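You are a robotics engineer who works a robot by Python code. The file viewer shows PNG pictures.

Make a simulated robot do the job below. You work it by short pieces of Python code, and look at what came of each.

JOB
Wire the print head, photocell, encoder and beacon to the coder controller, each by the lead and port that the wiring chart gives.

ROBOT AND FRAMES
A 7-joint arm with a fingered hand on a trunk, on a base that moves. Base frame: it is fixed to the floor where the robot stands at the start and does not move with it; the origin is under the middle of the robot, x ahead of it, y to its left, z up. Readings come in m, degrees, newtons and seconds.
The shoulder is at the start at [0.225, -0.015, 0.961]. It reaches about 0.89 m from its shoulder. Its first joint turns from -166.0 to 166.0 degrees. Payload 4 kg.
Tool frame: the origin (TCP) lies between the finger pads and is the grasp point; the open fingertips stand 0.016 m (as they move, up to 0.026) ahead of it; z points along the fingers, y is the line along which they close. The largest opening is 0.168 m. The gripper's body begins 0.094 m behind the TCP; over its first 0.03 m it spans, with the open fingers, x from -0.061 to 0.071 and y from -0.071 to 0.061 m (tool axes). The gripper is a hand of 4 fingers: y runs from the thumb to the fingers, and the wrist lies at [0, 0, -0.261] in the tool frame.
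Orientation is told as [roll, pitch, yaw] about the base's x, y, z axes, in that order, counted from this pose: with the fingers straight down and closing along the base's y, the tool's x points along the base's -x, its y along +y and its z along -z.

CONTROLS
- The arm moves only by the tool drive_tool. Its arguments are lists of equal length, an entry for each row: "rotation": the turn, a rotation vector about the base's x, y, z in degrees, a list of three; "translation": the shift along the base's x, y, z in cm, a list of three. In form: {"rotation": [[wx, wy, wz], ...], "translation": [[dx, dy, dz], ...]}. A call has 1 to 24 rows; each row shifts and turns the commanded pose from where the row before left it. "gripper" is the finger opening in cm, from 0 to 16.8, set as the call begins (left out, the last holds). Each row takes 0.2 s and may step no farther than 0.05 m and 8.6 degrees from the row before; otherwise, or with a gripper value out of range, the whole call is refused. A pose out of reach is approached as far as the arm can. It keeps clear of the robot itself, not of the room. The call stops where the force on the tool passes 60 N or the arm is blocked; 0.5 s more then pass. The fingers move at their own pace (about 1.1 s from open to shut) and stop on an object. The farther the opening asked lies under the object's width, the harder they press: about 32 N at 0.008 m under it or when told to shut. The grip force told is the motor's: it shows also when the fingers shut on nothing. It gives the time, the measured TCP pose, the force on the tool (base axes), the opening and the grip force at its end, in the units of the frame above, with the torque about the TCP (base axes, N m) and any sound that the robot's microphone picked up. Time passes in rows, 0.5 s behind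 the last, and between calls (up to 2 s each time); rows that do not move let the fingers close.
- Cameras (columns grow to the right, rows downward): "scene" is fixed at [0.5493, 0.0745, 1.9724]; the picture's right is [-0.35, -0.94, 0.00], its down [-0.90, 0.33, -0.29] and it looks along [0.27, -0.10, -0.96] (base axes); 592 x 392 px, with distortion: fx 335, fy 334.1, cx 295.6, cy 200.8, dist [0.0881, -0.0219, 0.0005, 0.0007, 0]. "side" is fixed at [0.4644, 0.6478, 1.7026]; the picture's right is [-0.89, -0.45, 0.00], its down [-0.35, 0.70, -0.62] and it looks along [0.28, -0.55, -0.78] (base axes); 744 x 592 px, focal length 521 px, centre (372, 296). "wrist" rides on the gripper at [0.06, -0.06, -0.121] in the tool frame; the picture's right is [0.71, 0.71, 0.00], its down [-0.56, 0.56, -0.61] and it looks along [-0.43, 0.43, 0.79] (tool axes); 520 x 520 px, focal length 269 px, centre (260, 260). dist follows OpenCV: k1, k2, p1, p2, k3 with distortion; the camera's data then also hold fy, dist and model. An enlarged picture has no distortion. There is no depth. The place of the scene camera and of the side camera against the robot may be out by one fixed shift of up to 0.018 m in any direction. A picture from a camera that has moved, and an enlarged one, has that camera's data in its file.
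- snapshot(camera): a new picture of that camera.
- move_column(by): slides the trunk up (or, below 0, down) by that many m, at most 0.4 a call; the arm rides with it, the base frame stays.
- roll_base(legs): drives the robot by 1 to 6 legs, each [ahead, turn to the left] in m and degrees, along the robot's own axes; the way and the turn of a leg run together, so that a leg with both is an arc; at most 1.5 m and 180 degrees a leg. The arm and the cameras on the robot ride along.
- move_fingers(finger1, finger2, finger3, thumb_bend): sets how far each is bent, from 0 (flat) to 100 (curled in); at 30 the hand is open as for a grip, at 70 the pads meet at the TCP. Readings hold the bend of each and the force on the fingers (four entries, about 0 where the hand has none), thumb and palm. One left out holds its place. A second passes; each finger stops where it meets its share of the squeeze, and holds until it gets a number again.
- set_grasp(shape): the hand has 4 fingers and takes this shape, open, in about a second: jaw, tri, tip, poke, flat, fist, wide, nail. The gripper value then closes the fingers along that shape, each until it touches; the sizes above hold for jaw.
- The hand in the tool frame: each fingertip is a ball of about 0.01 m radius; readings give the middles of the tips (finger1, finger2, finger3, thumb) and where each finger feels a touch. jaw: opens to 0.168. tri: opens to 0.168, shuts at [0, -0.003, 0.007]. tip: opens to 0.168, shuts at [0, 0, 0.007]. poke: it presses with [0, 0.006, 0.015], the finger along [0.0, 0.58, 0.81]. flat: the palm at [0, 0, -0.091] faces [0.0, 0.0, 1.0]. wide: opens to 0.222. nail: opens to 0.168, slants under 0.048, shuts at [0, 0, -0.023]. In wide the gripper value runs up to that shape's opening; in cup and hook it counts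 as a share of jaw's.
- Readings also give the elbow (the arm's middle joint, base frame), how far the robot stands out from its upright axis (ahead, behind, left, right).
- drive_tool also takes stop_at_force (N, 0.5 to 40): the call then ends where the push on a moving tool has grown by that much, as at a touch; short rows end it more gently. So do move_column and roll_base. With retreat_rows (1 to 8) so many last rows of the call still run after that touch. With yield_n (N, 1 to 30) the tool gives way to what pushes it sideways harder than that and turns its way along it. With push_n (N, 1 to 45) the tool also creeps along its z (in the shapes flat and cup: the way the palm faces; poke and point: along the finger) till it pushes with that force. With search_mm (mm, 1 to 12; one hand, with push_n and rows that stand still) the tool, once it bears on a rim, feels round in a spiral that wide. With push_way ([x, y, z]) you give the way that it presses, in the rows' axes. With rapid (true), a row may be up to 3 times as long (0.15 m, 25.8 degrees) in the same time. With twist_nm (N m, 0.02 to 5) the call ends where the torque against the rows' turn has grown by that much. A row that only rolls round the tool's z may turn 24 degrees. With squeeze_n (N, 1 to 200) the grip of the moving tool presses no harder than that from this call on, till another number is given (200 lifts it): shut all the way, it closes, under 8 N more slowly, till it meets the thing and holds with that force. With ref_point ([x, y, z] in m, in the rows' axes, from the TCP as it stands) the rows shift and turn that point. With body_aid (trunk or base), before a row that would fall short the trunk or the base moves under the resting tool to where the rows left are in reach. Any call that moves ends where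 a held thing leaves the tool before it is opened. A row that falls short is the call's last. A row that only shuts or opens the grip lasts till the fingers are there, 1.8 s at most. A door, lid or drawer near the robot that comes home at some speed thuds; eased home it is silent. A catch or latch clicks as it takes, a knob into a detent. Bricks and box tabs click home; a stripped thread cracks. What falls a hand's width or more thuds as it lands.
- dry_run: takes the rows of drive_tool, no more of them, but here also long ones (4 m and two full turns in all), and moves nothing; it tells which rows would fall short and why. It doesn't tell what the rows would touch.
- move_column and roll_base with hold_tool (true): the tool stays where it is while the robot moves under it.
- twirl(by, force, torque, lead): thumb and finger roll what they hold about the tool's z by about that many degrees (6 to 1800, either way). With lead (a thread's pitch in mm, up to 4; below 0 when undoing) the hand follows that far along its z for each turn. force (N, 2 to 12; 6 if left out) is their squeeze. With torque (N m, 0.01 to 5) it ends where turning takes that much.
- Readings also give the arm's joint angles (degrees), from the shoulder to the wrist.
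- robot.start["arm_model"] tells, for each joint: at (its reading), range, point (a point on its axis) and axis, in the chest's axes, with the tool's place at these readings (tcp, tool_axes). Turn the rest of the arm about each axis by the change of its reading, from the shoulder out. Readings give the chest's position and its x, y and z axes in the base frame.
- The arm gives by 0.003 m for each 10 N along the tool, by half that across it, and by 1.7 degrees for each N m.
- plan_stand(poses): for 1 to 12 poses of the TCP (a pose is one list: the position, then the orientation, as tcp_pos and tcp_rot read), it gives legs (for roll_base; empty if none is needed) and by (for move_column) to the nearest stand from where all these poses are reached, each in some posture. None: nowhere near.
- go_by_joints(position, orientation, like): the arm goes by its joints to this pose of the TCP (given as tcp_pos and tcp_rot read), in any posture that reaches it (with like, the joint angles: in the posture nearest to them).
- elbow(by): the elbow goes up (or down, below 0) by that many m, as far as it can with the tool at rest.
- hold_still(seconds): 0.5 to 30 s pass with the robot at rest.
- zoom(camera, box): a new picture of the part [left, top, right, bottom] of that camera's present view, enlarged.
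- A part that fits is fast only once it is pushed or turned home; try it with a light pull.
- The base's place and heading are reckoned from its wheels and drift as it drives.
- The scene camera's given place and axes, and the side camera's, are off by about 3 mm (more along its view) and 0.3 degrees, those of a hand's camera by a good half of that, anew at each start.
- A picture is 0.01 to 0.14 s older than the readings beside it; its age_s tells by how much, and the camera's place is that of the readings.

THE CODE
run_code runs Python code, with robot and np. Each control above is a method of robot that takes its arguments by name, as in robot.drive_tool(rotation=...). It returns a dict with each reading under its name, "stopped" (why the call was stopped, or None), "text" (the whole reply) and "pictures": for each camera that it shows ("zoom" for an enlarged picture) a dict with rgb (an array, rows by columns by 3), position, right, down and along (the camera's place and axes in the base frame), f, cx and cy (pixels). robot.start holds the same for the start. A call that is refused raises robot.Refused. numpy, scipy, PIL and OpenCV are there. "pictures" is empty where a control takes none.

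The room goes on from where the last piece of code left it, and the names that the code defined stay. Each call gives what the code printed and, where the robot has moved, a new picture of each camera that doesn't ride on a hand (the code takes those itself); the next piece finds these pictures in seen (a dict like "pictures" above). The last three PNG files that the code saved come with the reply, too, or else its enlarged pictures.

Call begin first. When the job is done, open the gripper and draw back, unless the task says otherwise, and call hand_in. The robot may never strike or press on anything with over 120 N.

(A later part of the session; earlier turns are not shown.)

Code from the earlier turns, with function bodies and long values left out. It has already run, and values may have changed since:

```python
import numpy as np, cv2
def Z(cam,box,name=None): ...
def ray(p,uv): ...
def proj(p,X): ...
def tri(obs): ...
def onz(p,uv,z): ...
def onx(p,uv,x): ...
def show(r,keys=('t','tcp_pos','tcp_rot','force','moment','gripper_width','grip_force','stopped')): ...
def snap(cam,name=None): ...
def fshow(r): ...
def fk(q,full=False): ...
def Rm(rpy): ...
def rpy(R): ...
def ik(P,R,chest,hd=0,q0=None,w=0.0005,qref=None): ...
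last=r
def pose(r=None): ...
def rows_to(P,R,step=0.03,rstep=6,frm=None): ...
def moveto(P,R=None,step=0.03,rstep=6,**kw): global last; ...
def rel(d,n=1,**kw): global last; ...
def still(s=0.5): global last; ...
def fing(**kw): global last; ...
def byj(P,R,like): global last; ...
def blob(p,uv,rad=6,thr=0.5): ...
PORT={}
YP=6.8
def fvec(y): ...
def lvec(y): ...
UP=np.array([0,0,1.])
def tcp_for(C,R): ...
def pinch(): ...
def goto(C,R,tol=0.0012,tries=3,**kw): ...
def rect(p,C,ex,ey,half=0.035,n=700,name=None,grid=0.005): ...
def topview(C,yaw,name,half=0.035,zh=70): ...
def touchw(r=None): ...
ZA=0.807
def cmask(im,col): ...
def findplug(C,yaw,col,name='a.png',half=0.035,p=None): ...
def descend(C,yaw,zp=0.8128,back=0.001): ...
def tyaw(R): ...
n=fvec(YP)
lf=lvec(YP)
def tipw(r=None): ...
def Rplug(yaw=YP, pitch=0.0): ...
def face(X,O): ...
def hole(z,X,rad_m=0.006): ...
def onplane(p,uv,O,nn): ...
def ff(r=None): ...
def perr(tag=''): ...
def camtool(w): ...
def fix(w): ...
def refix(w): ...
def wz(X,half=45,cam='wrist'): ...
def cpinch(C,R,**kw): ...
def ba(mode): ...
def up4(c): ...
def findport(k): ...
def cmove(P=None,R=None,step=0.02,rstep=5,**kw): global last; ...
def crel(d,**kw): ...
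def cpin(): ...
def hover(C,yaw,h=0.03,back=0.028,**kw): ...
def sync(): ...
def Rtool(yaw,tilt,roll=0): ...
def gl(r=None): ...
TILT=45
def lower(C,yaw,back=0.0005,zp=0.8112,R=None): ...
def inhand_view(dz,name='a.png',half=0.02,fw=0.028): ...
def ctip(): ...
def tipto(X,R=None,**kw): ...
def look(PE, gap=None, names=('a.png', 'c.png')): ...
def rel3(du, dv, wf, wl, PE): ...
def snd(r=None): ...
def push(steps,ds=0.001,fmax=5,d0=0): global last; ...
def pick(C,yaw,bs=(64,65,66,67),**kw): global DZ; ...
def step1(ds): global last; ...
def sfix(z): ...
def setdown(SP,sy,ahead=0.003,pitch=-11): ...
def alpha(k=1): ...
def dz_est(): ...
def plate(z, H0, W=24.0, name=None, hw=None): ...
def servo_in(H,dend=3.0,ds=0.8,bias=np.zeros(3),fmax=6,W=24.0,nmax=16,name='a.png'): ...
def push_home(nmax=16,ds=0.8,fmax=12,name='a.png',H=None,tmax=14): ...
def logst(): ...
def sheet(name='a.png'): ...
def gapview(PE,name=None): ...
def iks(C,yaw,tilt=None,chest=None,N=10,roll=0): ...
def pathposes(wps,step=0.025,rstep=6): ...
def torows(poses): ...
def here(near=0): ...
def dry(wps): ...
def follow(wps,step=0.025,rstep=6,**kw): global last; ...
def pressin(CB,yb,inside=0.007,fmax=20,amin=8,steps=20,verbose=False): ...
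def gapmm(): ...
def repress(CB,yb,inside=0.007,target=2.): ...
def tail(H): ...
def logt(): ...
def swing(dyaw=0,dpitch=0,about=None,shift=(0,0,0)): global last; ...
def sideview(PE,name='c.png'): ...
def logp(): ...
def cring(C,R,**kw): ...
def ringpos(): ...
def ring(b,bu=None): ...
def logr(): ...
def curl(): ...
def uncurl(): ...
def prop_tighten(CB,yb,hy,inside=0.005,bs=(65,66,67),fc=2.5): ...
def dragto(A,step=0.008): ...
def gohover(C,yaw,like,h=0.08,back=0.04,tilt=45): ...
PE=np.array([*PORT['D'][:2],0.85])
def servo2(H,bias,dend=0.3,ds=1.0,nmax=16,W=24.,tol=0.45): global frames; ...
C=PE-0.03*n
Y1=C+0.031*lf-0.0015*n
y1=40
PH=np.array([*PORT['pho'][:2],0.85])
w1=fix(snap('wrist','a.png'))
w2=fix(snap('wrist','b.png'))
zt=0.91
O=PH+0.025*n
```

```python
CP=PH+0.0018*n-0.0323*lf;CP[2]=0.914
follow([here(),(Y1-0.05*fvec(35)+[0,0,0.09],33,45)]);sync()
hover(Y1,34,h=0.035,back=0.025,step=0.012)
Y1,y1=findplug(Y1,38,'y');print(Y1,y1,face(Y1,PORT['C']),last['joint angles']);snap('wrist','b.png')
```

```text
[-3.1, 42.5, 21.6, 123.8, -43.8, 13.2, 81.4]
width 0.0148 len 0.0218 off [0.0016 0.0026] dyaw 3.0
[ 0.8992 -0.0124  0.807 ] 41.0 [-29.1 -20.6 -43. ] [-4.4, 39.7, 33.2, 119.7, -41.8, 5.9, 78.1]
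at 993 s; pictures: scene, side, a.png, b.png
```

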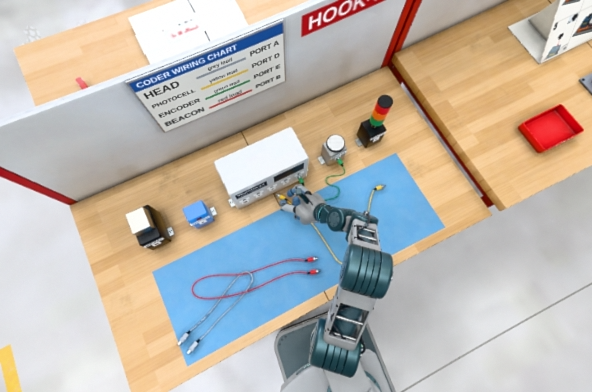

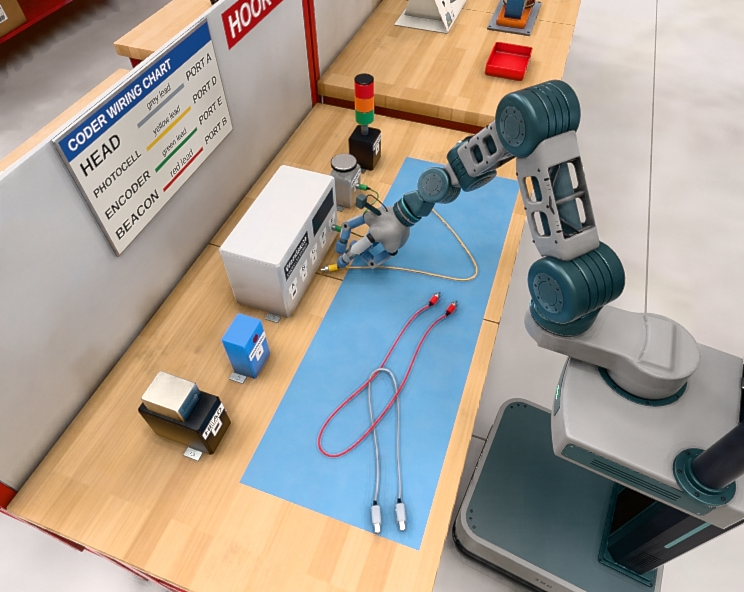

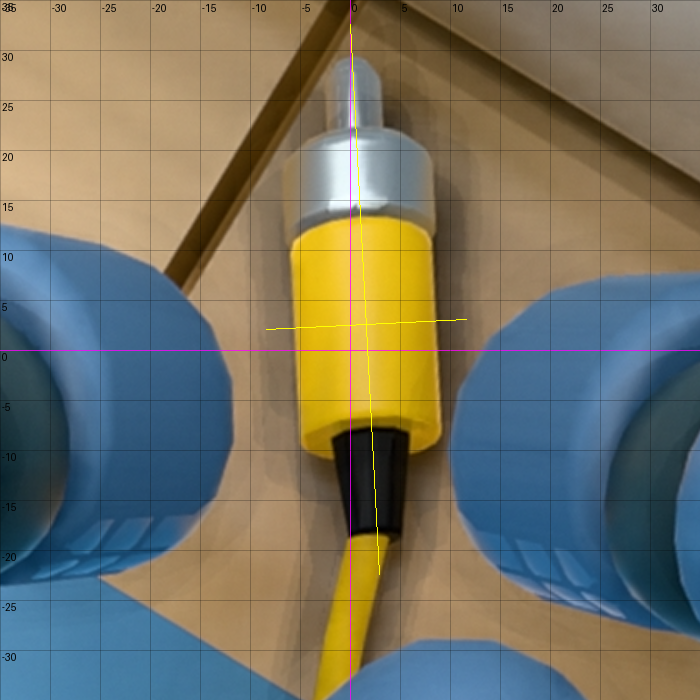

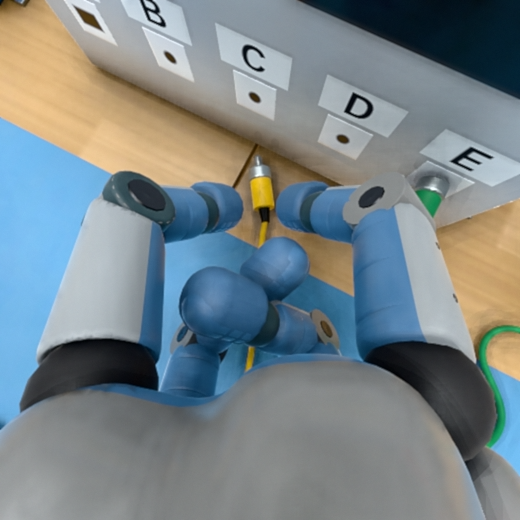

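```python
def pick65(C,yaw,hy=None,back=0.001,zp=0.8108):
    R=Rtool(yaw if hy is None else hy,TILT)
    lower(C,yaw,back=back,zp=zp,R=R)
    for b in (64,65):
        fing(finger1=b,thumb_bend=b);gl()
    crel([0,0,0.008],step=0.002);gl()
pick65(Y1,y1,hy=37)
crel(-0.02*n+0.015*UP,step=0.005);gl()
DZ=dz_est();inhand_view(DZ,'a.png');snap('wrist','b.png')
```

```text
offset [ 0.3  1.4 -0.5] [1.1 0.4 0.5]
bend [62.0, 62.0] f1 [27.  7.] th [-25.8   5.9] F [0.0, 0.1, 0.0, 0.0, 0.0, 0.0] zw 0.8140 0.8144 W [-0.2 -1.3 -0.6]
bend [64.0, 64.0] f1 [21.9  6.9] th [-21.6   5.3] F [0.0, 0.0, 0.0, 0.0, 0.0, 0.1] zw 0.8117 0.8129 W [ 0.7 -0.3 -0.3]
bend [65.0, 66.0] f1 [20.1  7.8] th [-19.5   8.9] F [2.9, 0.0, 0.1, 0.1, 3.3, 0.0] zw 0.8115 0.8103 | t0 [-0.7  6.9 -1.6] | t3 [-2.3 -7.7 -1.8] W [0.1 0.2 1.7]
bend [65.0, 66.0] f1 [20.1  5.8] th [-19.5   8.9] F [3.1, 0.0, 0.0, 0.1, 3.3, 0.0] zw 0.8187 0.8166 | t0 [-0.5  7.7 -3.2] | t3 [-1.9 -7.3 -1.6] W [-0.2 -0.6  0.1]
bend [65.0, 66.0] f1 [20.1  5.8] th [-19.5   8.9] F [3.0, 0.0, 0.0, 0.0, 3.1, 0.1] zw 0.8343 0.8321 | t0 [ 0.2  8.1 -2.9] | t3 [-0.8 -6.6 -0.9] W [-0.2 -0.1  0. ]
pad mid [ 0.0151 -0.0004  0.0047] alpha 15.7
at 1005 s; pictures: scene, side, a.png, b.png
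```

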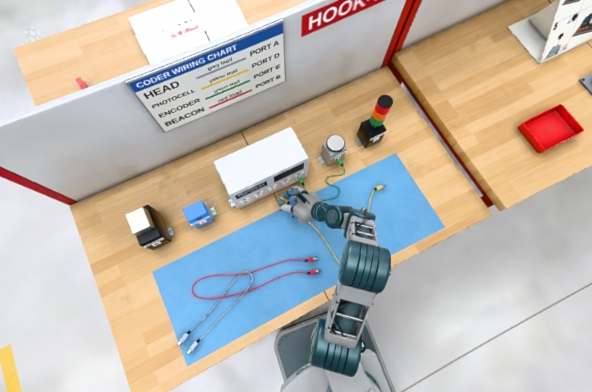

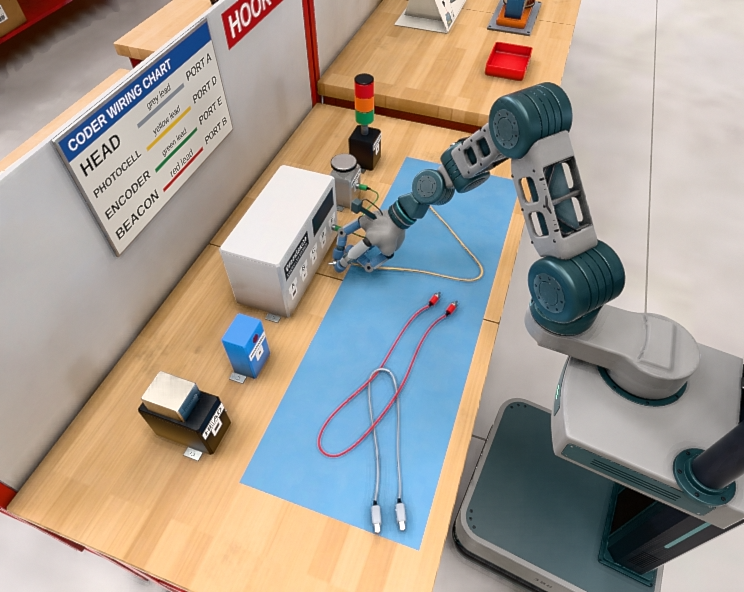

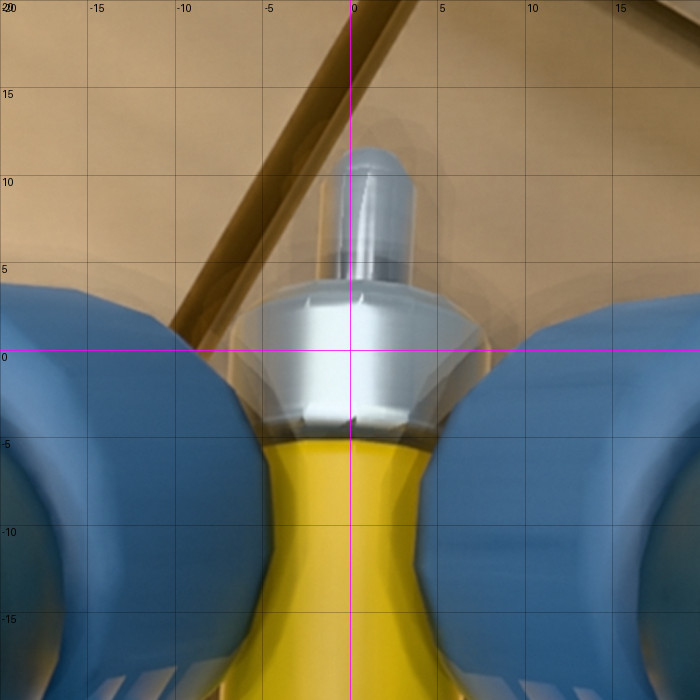

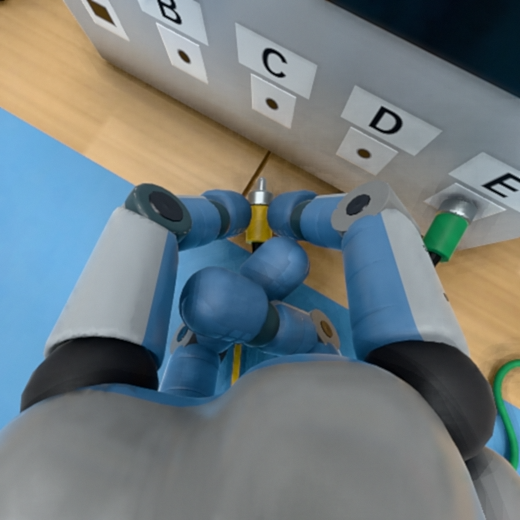

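```python
yp=46
GP=CP+0.0023*n+0.004*lf
ok=follow([here(),(np.array([0.85,0.06,0.84]),40,45),(GP-0.055*fvec(yp)+[0,0,-0.06],yp,45)],step=0.008,rstep=2);gl()
if ok: ok=follow([here(),(GP-0.05*fvec(yp)+[0,0,0.028],yp,45),(GP+[0,0,0.022],yp,45)],step=0.006,rstep=2);gl();perr()
z=wz(GP+0.01*fvec(yp),75);rect(z,GP,-lvec(yp),fvec(yp),half=0.04,name='a.png');snap('wrist','b.png');Z('side',[210,250,350,362],'c.png')
```

```text
[-23.3, 31.3, 29.2, 122.1, -34.8, -1.2, 89.8]
bend [65.0, 66.0] f1 [20.1  5.8] th [-19.5   8.9] F [3.0, 0.0, 0.0, 0.1, 3.1, 0.1] zw 0.8531 0.8508 | t0 [-0.1  8.3 -2.7] | t3 [-0.9 -7.6 -1.3] W [-0.1 -0.5  0.5]
[-25.6, 27.1, 23.0, 108.6, -32.2, 12.5, 105.1]
bend [65.0, 66.0] f1 [20.1  5.8] th [-19.5   8.9] F [2.9, 0.1, 0.1, 0.0, 3.0, 0.0] zw 0.9343 0.9321 | t0 [ 1.2  8.8 -3. ] | t3 [-0.5 -7.1 -0.9] W [0.  0.3 0.2]
 err [ 0.7 -0.8 -2.4] rot [-0.1  0.3 -0.1]
at 1017 s; pictures: scene, side, a.png, b.png, c.png
```

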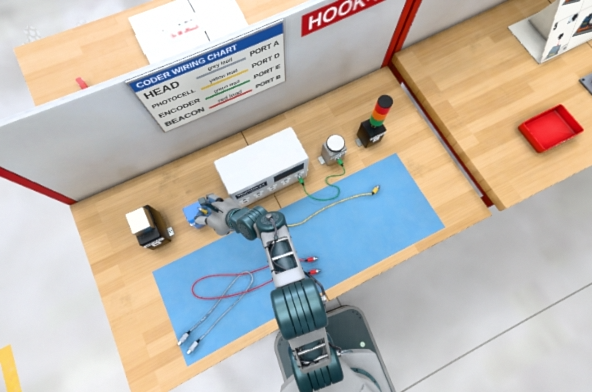

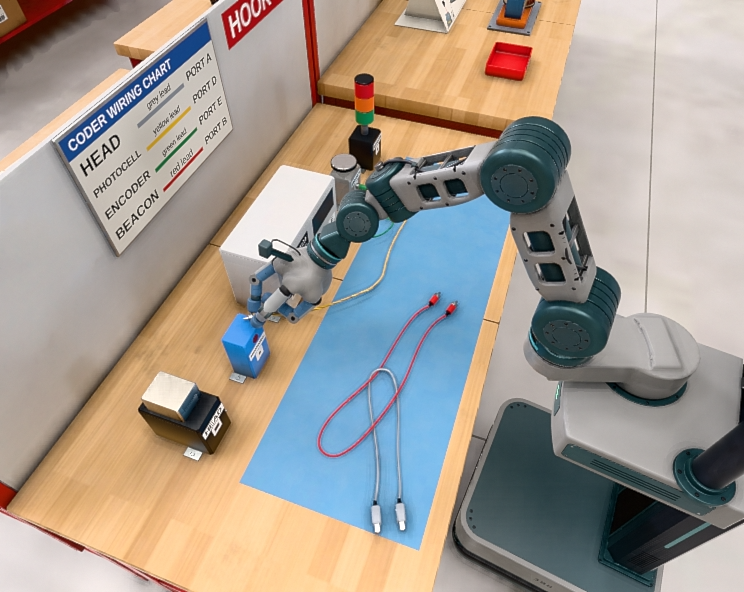

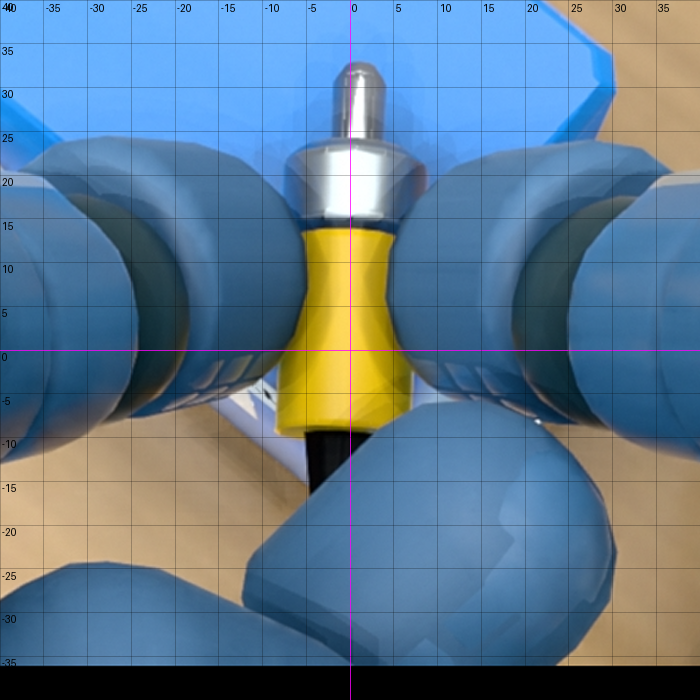

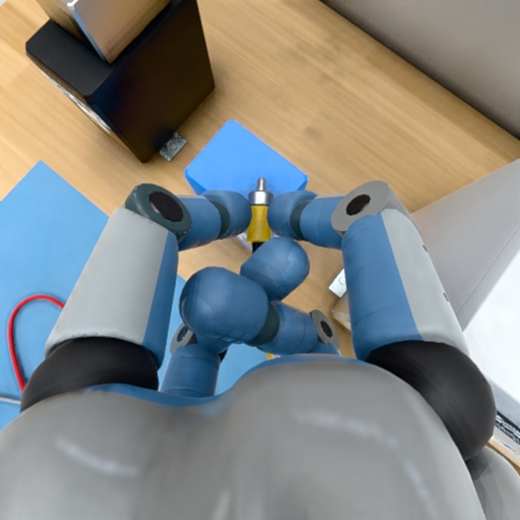

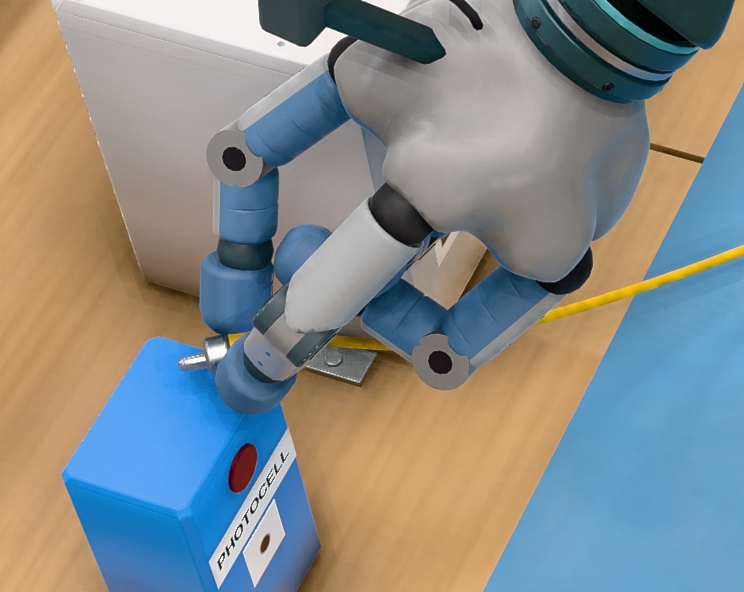

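```python
sync();perr()
def press65(GP,R,zend=0.0078,fmax=9):
    top=GP[2]
    cpinch(GP+[0,0,0.0145],R,step=0.003)
    for i in range(14):
        step1(np.array([0,0,-0.001]));F=np.array(last['mean force']);a=alpha()
        print('%.1f'%(1000*(cpin()[2]-top)),'meas %.1f'%(1000*(pinch()[2]-top)),'a',a,'Fm',np.round(F,1),last['finger forces'][0::4])
        if last['stopped'] or a is None or F[2]>fmax or (pinch()[2]-top<zend and i>3): break
    gl()
press65(GP,Rtool(yp,45))
Z('wrist',[185,120,335,270],'a.png');Z('side',[225,295,285,343],'c.png')
```

```text
err [-0.1  0.9 -0.2] rot [-0.2  0.3 -0.2]
13.5 meas 13.4 a 20.2 Fm [ 0.   0.1 -0. ] [2.9, 3.1]
12.5 meas 12.9 a 17.0 Fm [-0.1 -0.2  1. ] [3.4, 3.3]
11.5 meas 12.7 a 14.9 Fm [0.  0.2 2.5] [3.7, 3.4]
10.5 meas 11.7 a 16.7 Fm [-0.3 -0.3  3.9] [3.8, 3.8]
9.5 meas 11.7 a 12.8 Fm [ 0.  -0.2  3.7] [3.7, 3.9]
8.5 meas 11.3 a 8.5 Fm [0.5 0.1 5.4] [4.0, 3.3]
7.5 meas 11.5 a 11.0 Fm [-0.2 -0.2  5.6] [3.9, 3.8]
6.5 meas 10.7 a 13.8 Fm [-0.2 -0.2  6.7] [4.4, 4.2]
stopped in row 4: the held thing left the tool; the commanded pose is now the measured one
10.3 meas 10.3 a 26.1 Fm [-0.8 -0.5  5.2] [6.9, 16.0]
bend [64.0, 67.0] f1 [21.9  7.4] th [-18.4   7.9] F [6.9, 0.0, 0.1, 0.0, 16.0, 0.0] zw 0.9247 0.9232 | t0 [-0.6  7.3 -1.1] | t3 [ 4.7 -2.7 -3.7] W [-4.5  2.1  6.1]
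at 1028 s; pictures: scene, side, a.png, c.png
```

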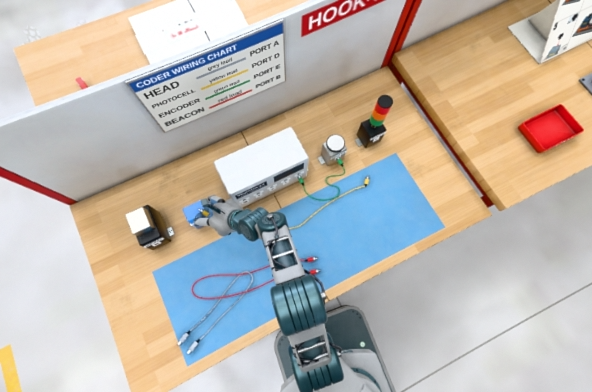

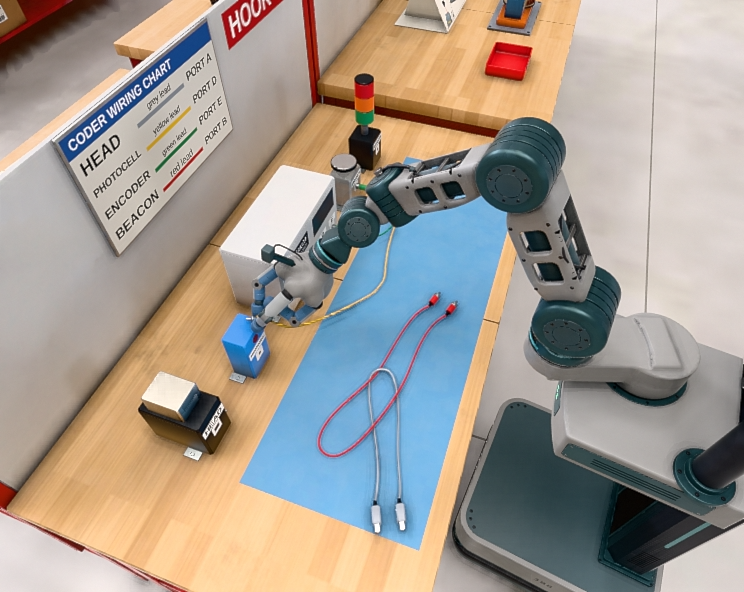

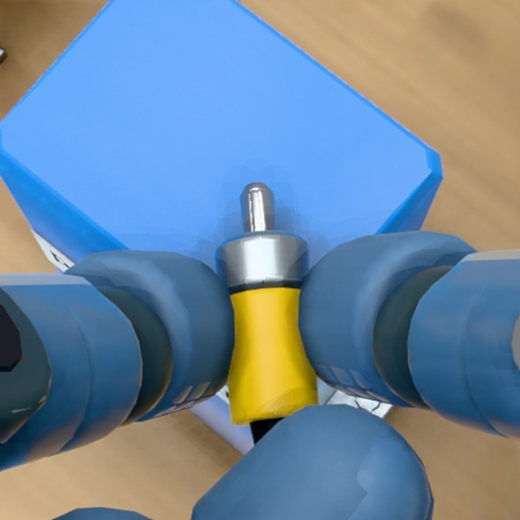

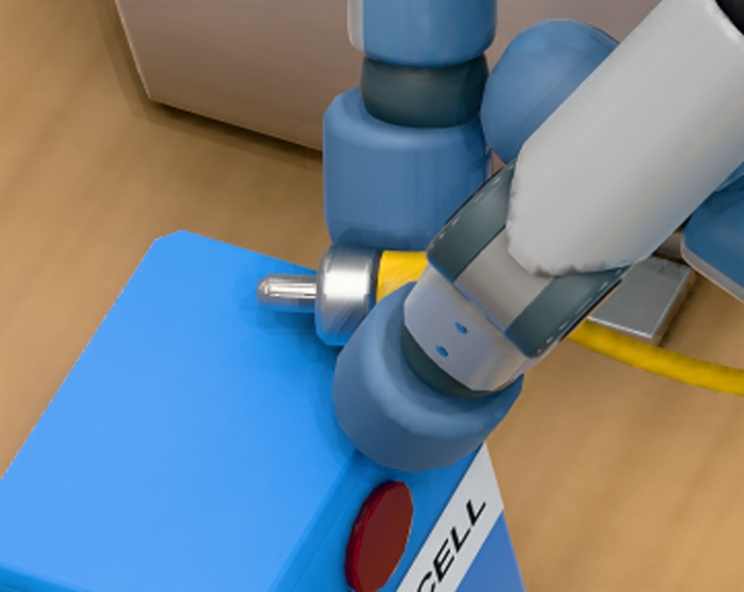

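```python
frames=[]
for i in range(5):
    step1(np.array([0,0,0.001]));gl();frames.append(cv2.resize(Z('wrist',[217,150,303,236])['rgb'],(260,260)))
    if last['stopped']: break
print(alpha(3));gl();sheet();perr()
```

```text
bend [64.0, 61.0] f1 [20.7  9.1] th [-23.1   2.8] F [1.7, 0.1, 0.0, 0.0, 0.1, 0.0] zw 0.9207 0.9262 | t0 [ 7.3  2.5 -4.9] W [-0.1 -1.3  1.3]
bend [66.0, 64.0] f1 [17.7  6.1] th [-25.3   7.5] F [0.0, 0.1, 0.0, 0.0, 0.0, 0.1] zw 0.9227 0.9256 W [ 0.9  0.3 -0.3]
bend [65.0, 65.0] f1 [20.1  7.2] th [-20.1   7.2] F [0.0, 0.0, 0.0, 0.0, 0.0, 0.2] zw 0.9245 0.9247 W [-0.6  0.1 -0.2]
bend [65.0, 65.0] f1 [20.1  7.2] th [-20.1   7.2] F [0.1, 0.0, 0.1, 0.0, 0.0, 0.1] zw 0.9256 0.9258 W [ 0.2 -0.4  0.3]
bend [65.0, 65.0] f1 [20.1  7.2] th [-20.1   7.2] F [0.0, 0.1, 0.0, 0.0, 0.0, 0.0] zw 0.9262 0.9264 W [-0.2 -0.1 -0.6]
None
bend [65.0, 65.0] f1 [20.1  7.2] th [-20.1   7.2] F [0.0, 0.1, 0.0, 0.0, 0.0, 0.0] zw 0.9262 0.9264 W [-0.2 -0.1 -0.6]
 err [ 2.   0.9 -3. ] rot [-0.2  0.  -0. ]
at 1036 s; pictures: scene, side, a.png
```

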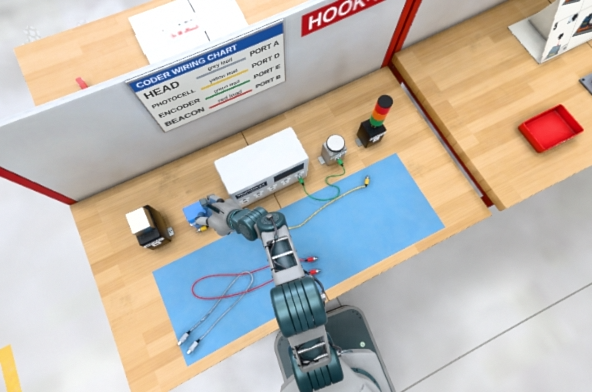

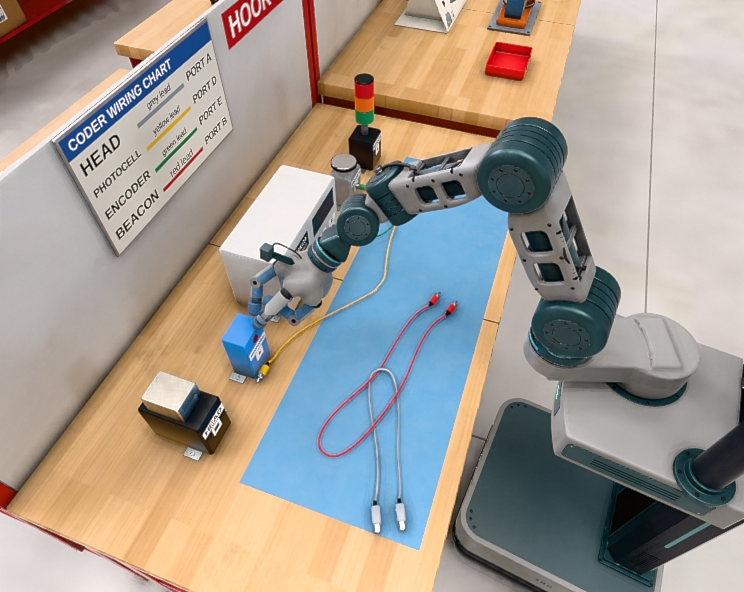

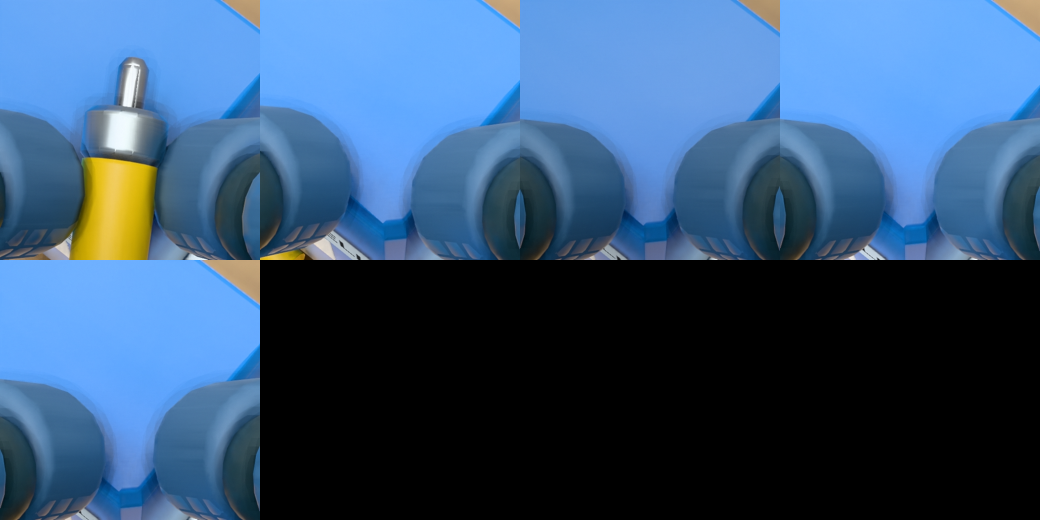

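```python
fing(finger1=62,thumb_bend=62);crel([0,0,0.02]);sync()
follow([here(),(np.array([0.82,0.19,0.96]),46,45),(np.array([0.72,0.16,0.97]),35,45)]);sync()
w=fix(snap('wrist','b.png'));Z('scene',[170,150,410,310],'a.png');Z('side',[220,170,480,470],'c.png')
```

```text
[-41.7, 76.5, -13.2, 148.0, -44.9, 19.2, 90.4]
at 1042 s; pictures: scene, side, b.png, a.png, c.png
```

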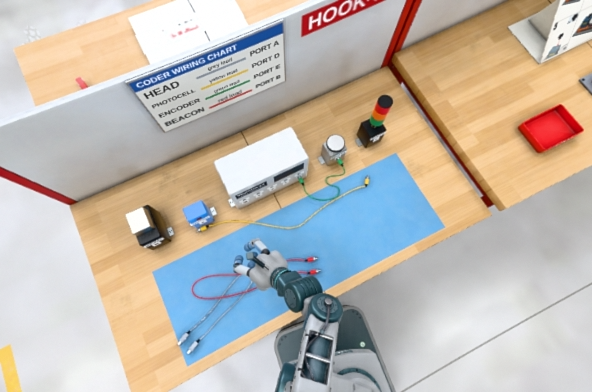

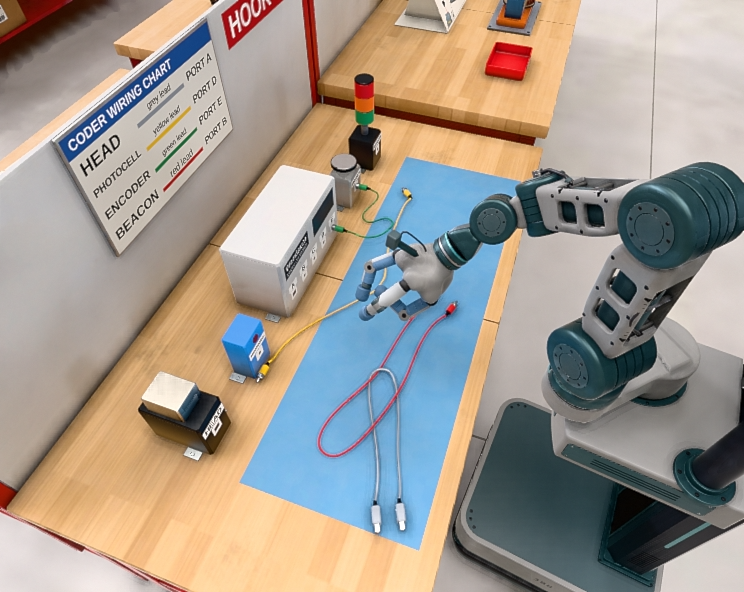

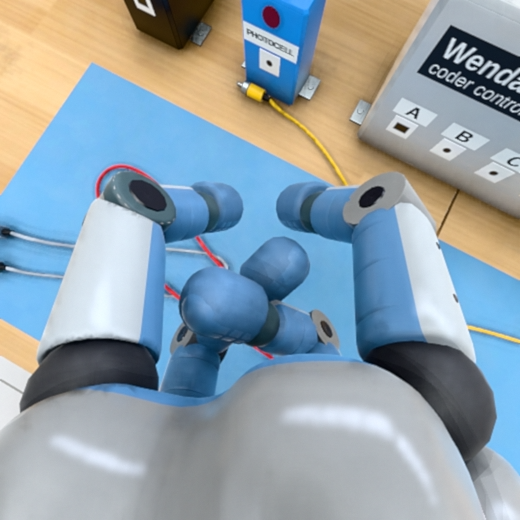

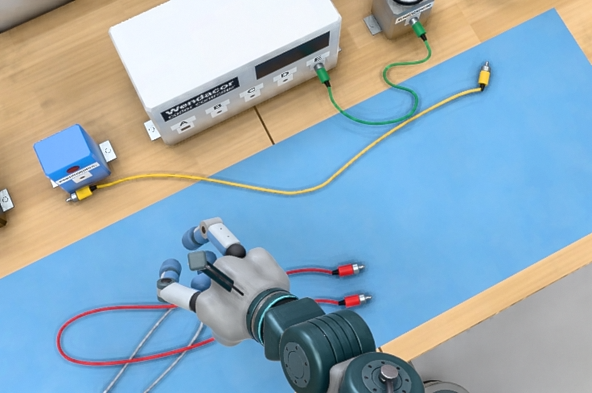

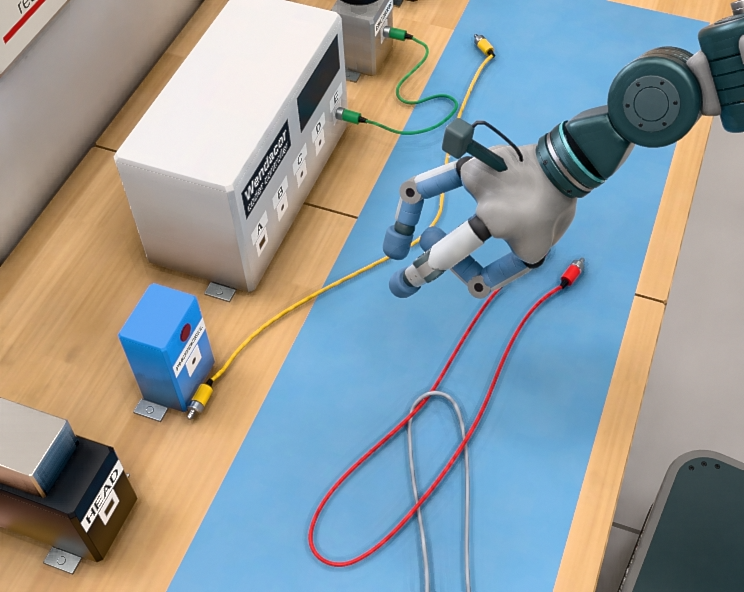

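```python
follow([here(),(np.array([0.80,0.05,0.95]),15,45)])
gohover(np.array([0.80,-0.17,ZA]),0,[-5,40,25,125,-20,-5,110],h=0.10,back=0.02)
w1=fix(snap('wrist','b.png'))
sz=sfix(Z('side',[330,170,430,250],'c.png'))
O=np.array([0.85,-0.18,0.802])
rect(w1,O,-lvec(0),fvec(0),half=0.1,name='a.png',grid=0.02)
def gline(p,col):
    m=cmask(p['rgb'],col);m=cv2.morphologyEx(m,cv2.MORPH_OPEN,np.ones((2,2),np.uint8));return m
from scipy import ndimage
ms=ndimage.distance_transform_edt(gline(sz,'g')>0);mw=gline(w1,'g')
ys,xs=np.nonzero(ndimage.distance_transform_edt(mw>0)>=1.9)
out=[]
for x,y in list(zip(xs,ys))[::12]:
    zz=np.arange(0.80,0.86,0.001);sc=[]
    for z_ in zz:
        u,v=proj(sz,onz(w1,(x+.5,y+.5),z_));sc.append(ms[int(v),int(u)] if 0<=u<ms.shape[1] and 0<=v<ms.shape[0] else 0)
    k=int(np.argmax(sc))
    if sc[k]>2: out.append(onz(w1,(x+.5,y+.5),zz[k]))
print(np.round(np.array(sorted(out,key=lambda p:p[1])),3))
```

```text
[-49.0, 83.9, 4.9, 130.3, -33.6, 10.4, 101.8]
[-8.5, 67.5, 9.4, 138.3, -37.6, 4.2, 88.2] None
[[ 0.949 -0.262  0.836]
 [ 0.951 -0.261  0.837]
 [ 0.952 -0.261  0.839]
 [ 0.943 -0.261  0.838]
 [ 0.951 -0.257  0.845]
 [ 0.95  -0.256  0.843]
 [ 0.914 -0.256  0.841]
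 [ 0.905 -0.256  0.839]
 [ 0.948 -0.256  0.842]
 [ 0.945 -0.256  0.842]
 [ 0.941 -0.255  0.843]
 [ 0.903 -0.255  0.839]
 [ 0.916 -0.255  0.843]
 [ 0.948 -0.254  0.847]
 [ 0.939 -0.254  0.844]
 [ 0.901 -0.253  0.838]
 [ 0.937 -0.253  0.843]
 [ 0.92  -0.252  0.848]
 [ 0.934 -0.251  0.843]
 [ 0.948 -0.251  0.852]
 [ 0.946 -0.251  0.848]
 [ 0.948 -0.251  0.851]
 [ 0.945 -0.25   0.847]
 [ 0.936 -0.25   0.846]
 [ 0.948 -0.25   0.853]
 [ 0.947 -0.25   0.851]
 [ 0.941 -0.25   0.848]
 [ 0.938 -0.25   0.848]
 [ 0.933 -0.25   0.843]
 [ 0.898 -0.25   0.834]
 [ 0.933 -0.248  0.846]
 [ 0.933 -0.247  0.847]
 [ 0.944 -0.247  0.853]
 [ 0.942 -0.246  0.851]
 [ 0.932 -0.246  0.849]
 [ 0.933 -0.245  0.852]
 [ 0.938 -0.245  0.853]
 [ 0.934 -0.244  0.854]
 [ 0.942 -0.244  0.854]
 [ 0.899 -0.242  0.828]
 [ 0.897 -0.242  0.832]
 [ 0.936 -0.241  0.856]
 [ 0.905 -0.234  0.82 ]
 [ 0.899 -0.232  0.829]
 [ 0.901 -0.224  0.828]
 [ 0.908 -0.224  0.817]
 [ 0.911 -0.217  0.814]
 [ 0.905 -0.216  0.824]
 [ 0.845 -0.213  0.808]
 [ 0.913 -0.207  0.813]
 [ 0.911 -0.203  0.817]
 [ 0.888 -0.192  0.8  ]
 [ 0.899 -0.186  0.804]
 [ 0.827 -0.182  0.821]
 [ 0.828 -0.179  0.82 ]
 [ 0.823 -0.171  0.831]
 [ 0.825 -0.169  0.829]
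 [ 0.826 -0.164  0.828]
 [ 0.83  -0.16   0.824]
 [ 0.828 -0.152  0.829]
 [ 0.832 -0.147  0.828]
 [ 0.832 -0.139  0.832]
 [ 0.836 -0.131  0.833]
 [ 0.837 -0.126  0.835]
 [ 0.84  -0.123  0.835]
 [ 0.842 -0.121  0.835]
 [ 0.844 -0.117  0.837]
 [ 0.848 -0.113  0.837]
 [ 0.852 -0.11   0.837]
 [ 0.854 -0.107  0.839]
 [ 0.858 -0.104  0.84 ]
 [ 0.921 -0.098  0.843]
 [ 0.922 -0.098  0.843]
 [ 0.92  -0.098  0.842]
 [ 0.929 -0.098  0.845]
 [ 0.868 -0.097  0.846]
 [ 0.918 -0.097  0.842]
 [ 0.925 -0.097  0.844]
 [ 0.918 -0.097  0.843]
 [ 0.917 -0.097  0.84 ]
 [ 0.928 -0.097  0.844]
 [ 0.902 -0.097  0.848]
 [ 0.929 -0.096  0.848]
 [ 0.899 -0.095  0.849]
 [ 0.929 -0.095  0.852]
 [ 0.922 -0.095  0.846]
 [ 0.929 -0.095  0.854]
 [ 0.918 -0.095  0.847]
 [ 0.927 -0.095  0.848]
 [ 0.92  -0.095  0.847]
 [ 0.924 -0.095  0.847]
 [ 0.873 -0.095  0.85 ]
 [ 0.917 -0.095  0.846]
 [ 0.928 -0.094  0.85 ]
 [ 0.926 -0.094  0.847]
 [ 0.928 -0.094  0.854]
 [ 0.886 -0.093  0.853]
 [ 0.878 -0.093  0.852]
 [ 0.926 -0.092  0.853]
 [ 0.921 -0.092  0.85 ]
 [ 0.926 -0.092  0.854]
 [ 0.925 -0.092  0.851]
 [ 0.918 -0.092  0.85 ]
 [ 0.915 -0.091  0.851]
 [ 0.926 -0.091  0.856]
 [ 0.914 -0.091  0.85 ]
 [ 0.913 -0.091  0.849]
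 [ 0.923 -0.09   0.851]
 [ 0.918 -0.09   0.852]
 [ 0.921 -0.09   0.852]]
at 1045 s; pictures: scene, side, b.png, c.png, a.png
```

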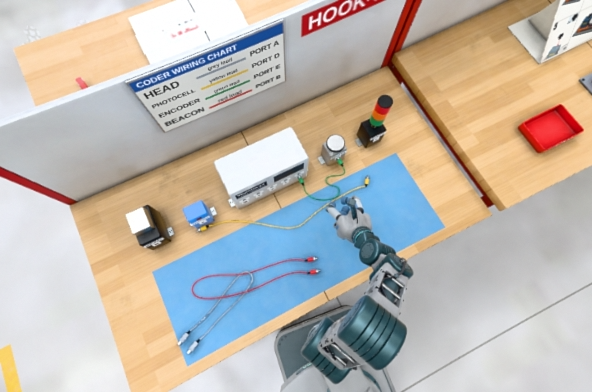

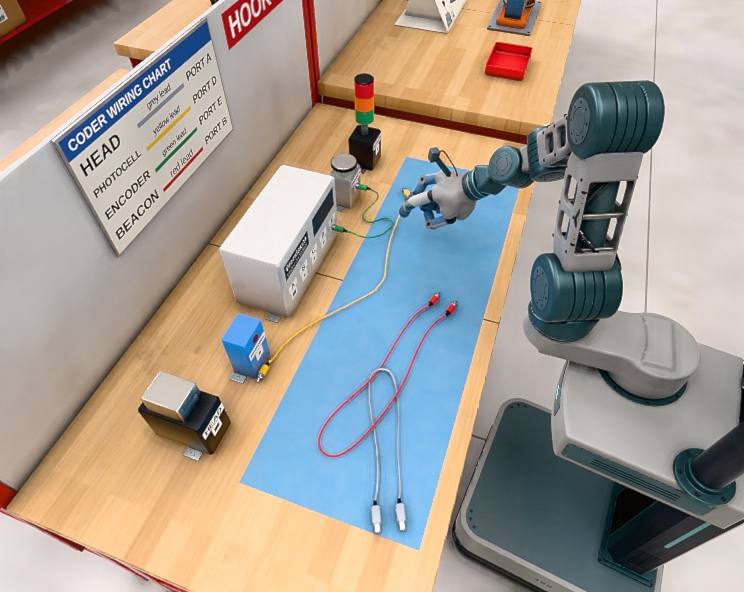

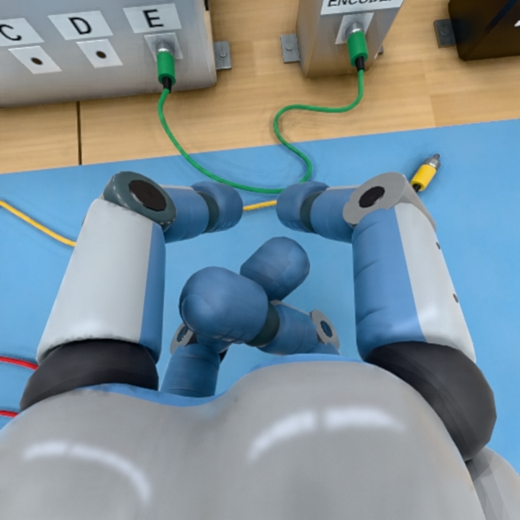

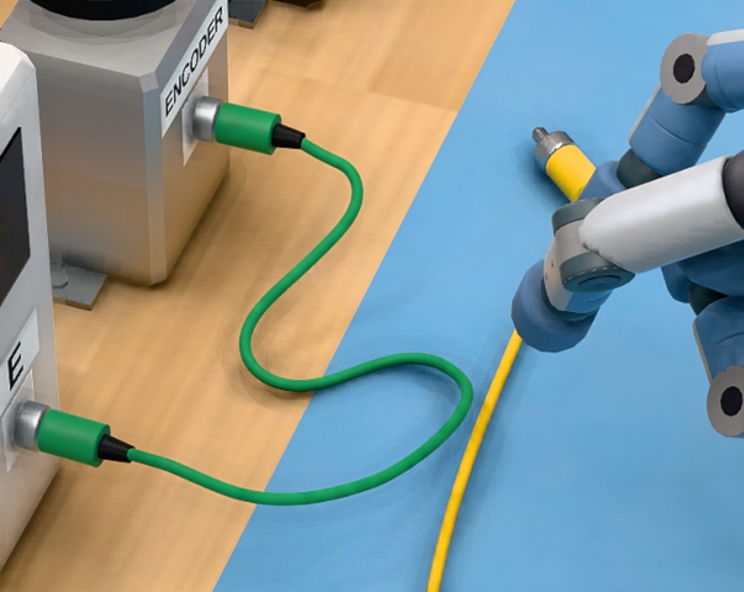

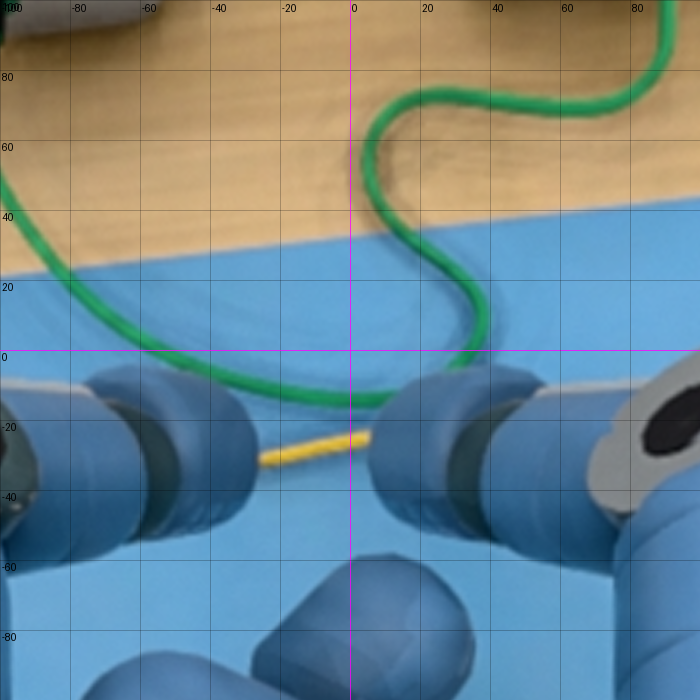

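```python
GR=np.array([0.877,-0.20,0.802])
hover(GR,0,h=0.06,back=0.035,step=0.012);sync()
z=wz(GR,90);rect(z,GR,-lvec(0),fvec(0),half=0.05,name='b.png')
Y2=onz(w1,(425,174),ZA);t2=onz(w1,(437,155),ZA);y2=np.degrees(np.arctan2(*(t2-Y2)[1::-1]));print(Y2,y2)
crel([0,0,0.03]);hover(Y2,y2,h=0.09,back=0.03,step=0.015)
hover(Y2,y2,h=0.035,back=0.022,step=0.012)
Y2,y2=findplug(Y2,y2,'y');print(Y2,y2,last['joint angles'])
```

```text
[ 0.8506 -0.3249  0.807 ] -34.10740117423938
width 0.0137 len 0.0217 off [-0.0006 -0.0012] dyaw 0.0
[ 0.85   -0.3237  0.807 ] -34.10740117423938 [-13.0, 56.9, 32.3, 116.5, -7.2, -13.2, 126.4]
at 1053 s; pictures: scene, side, b.png, a.png
```

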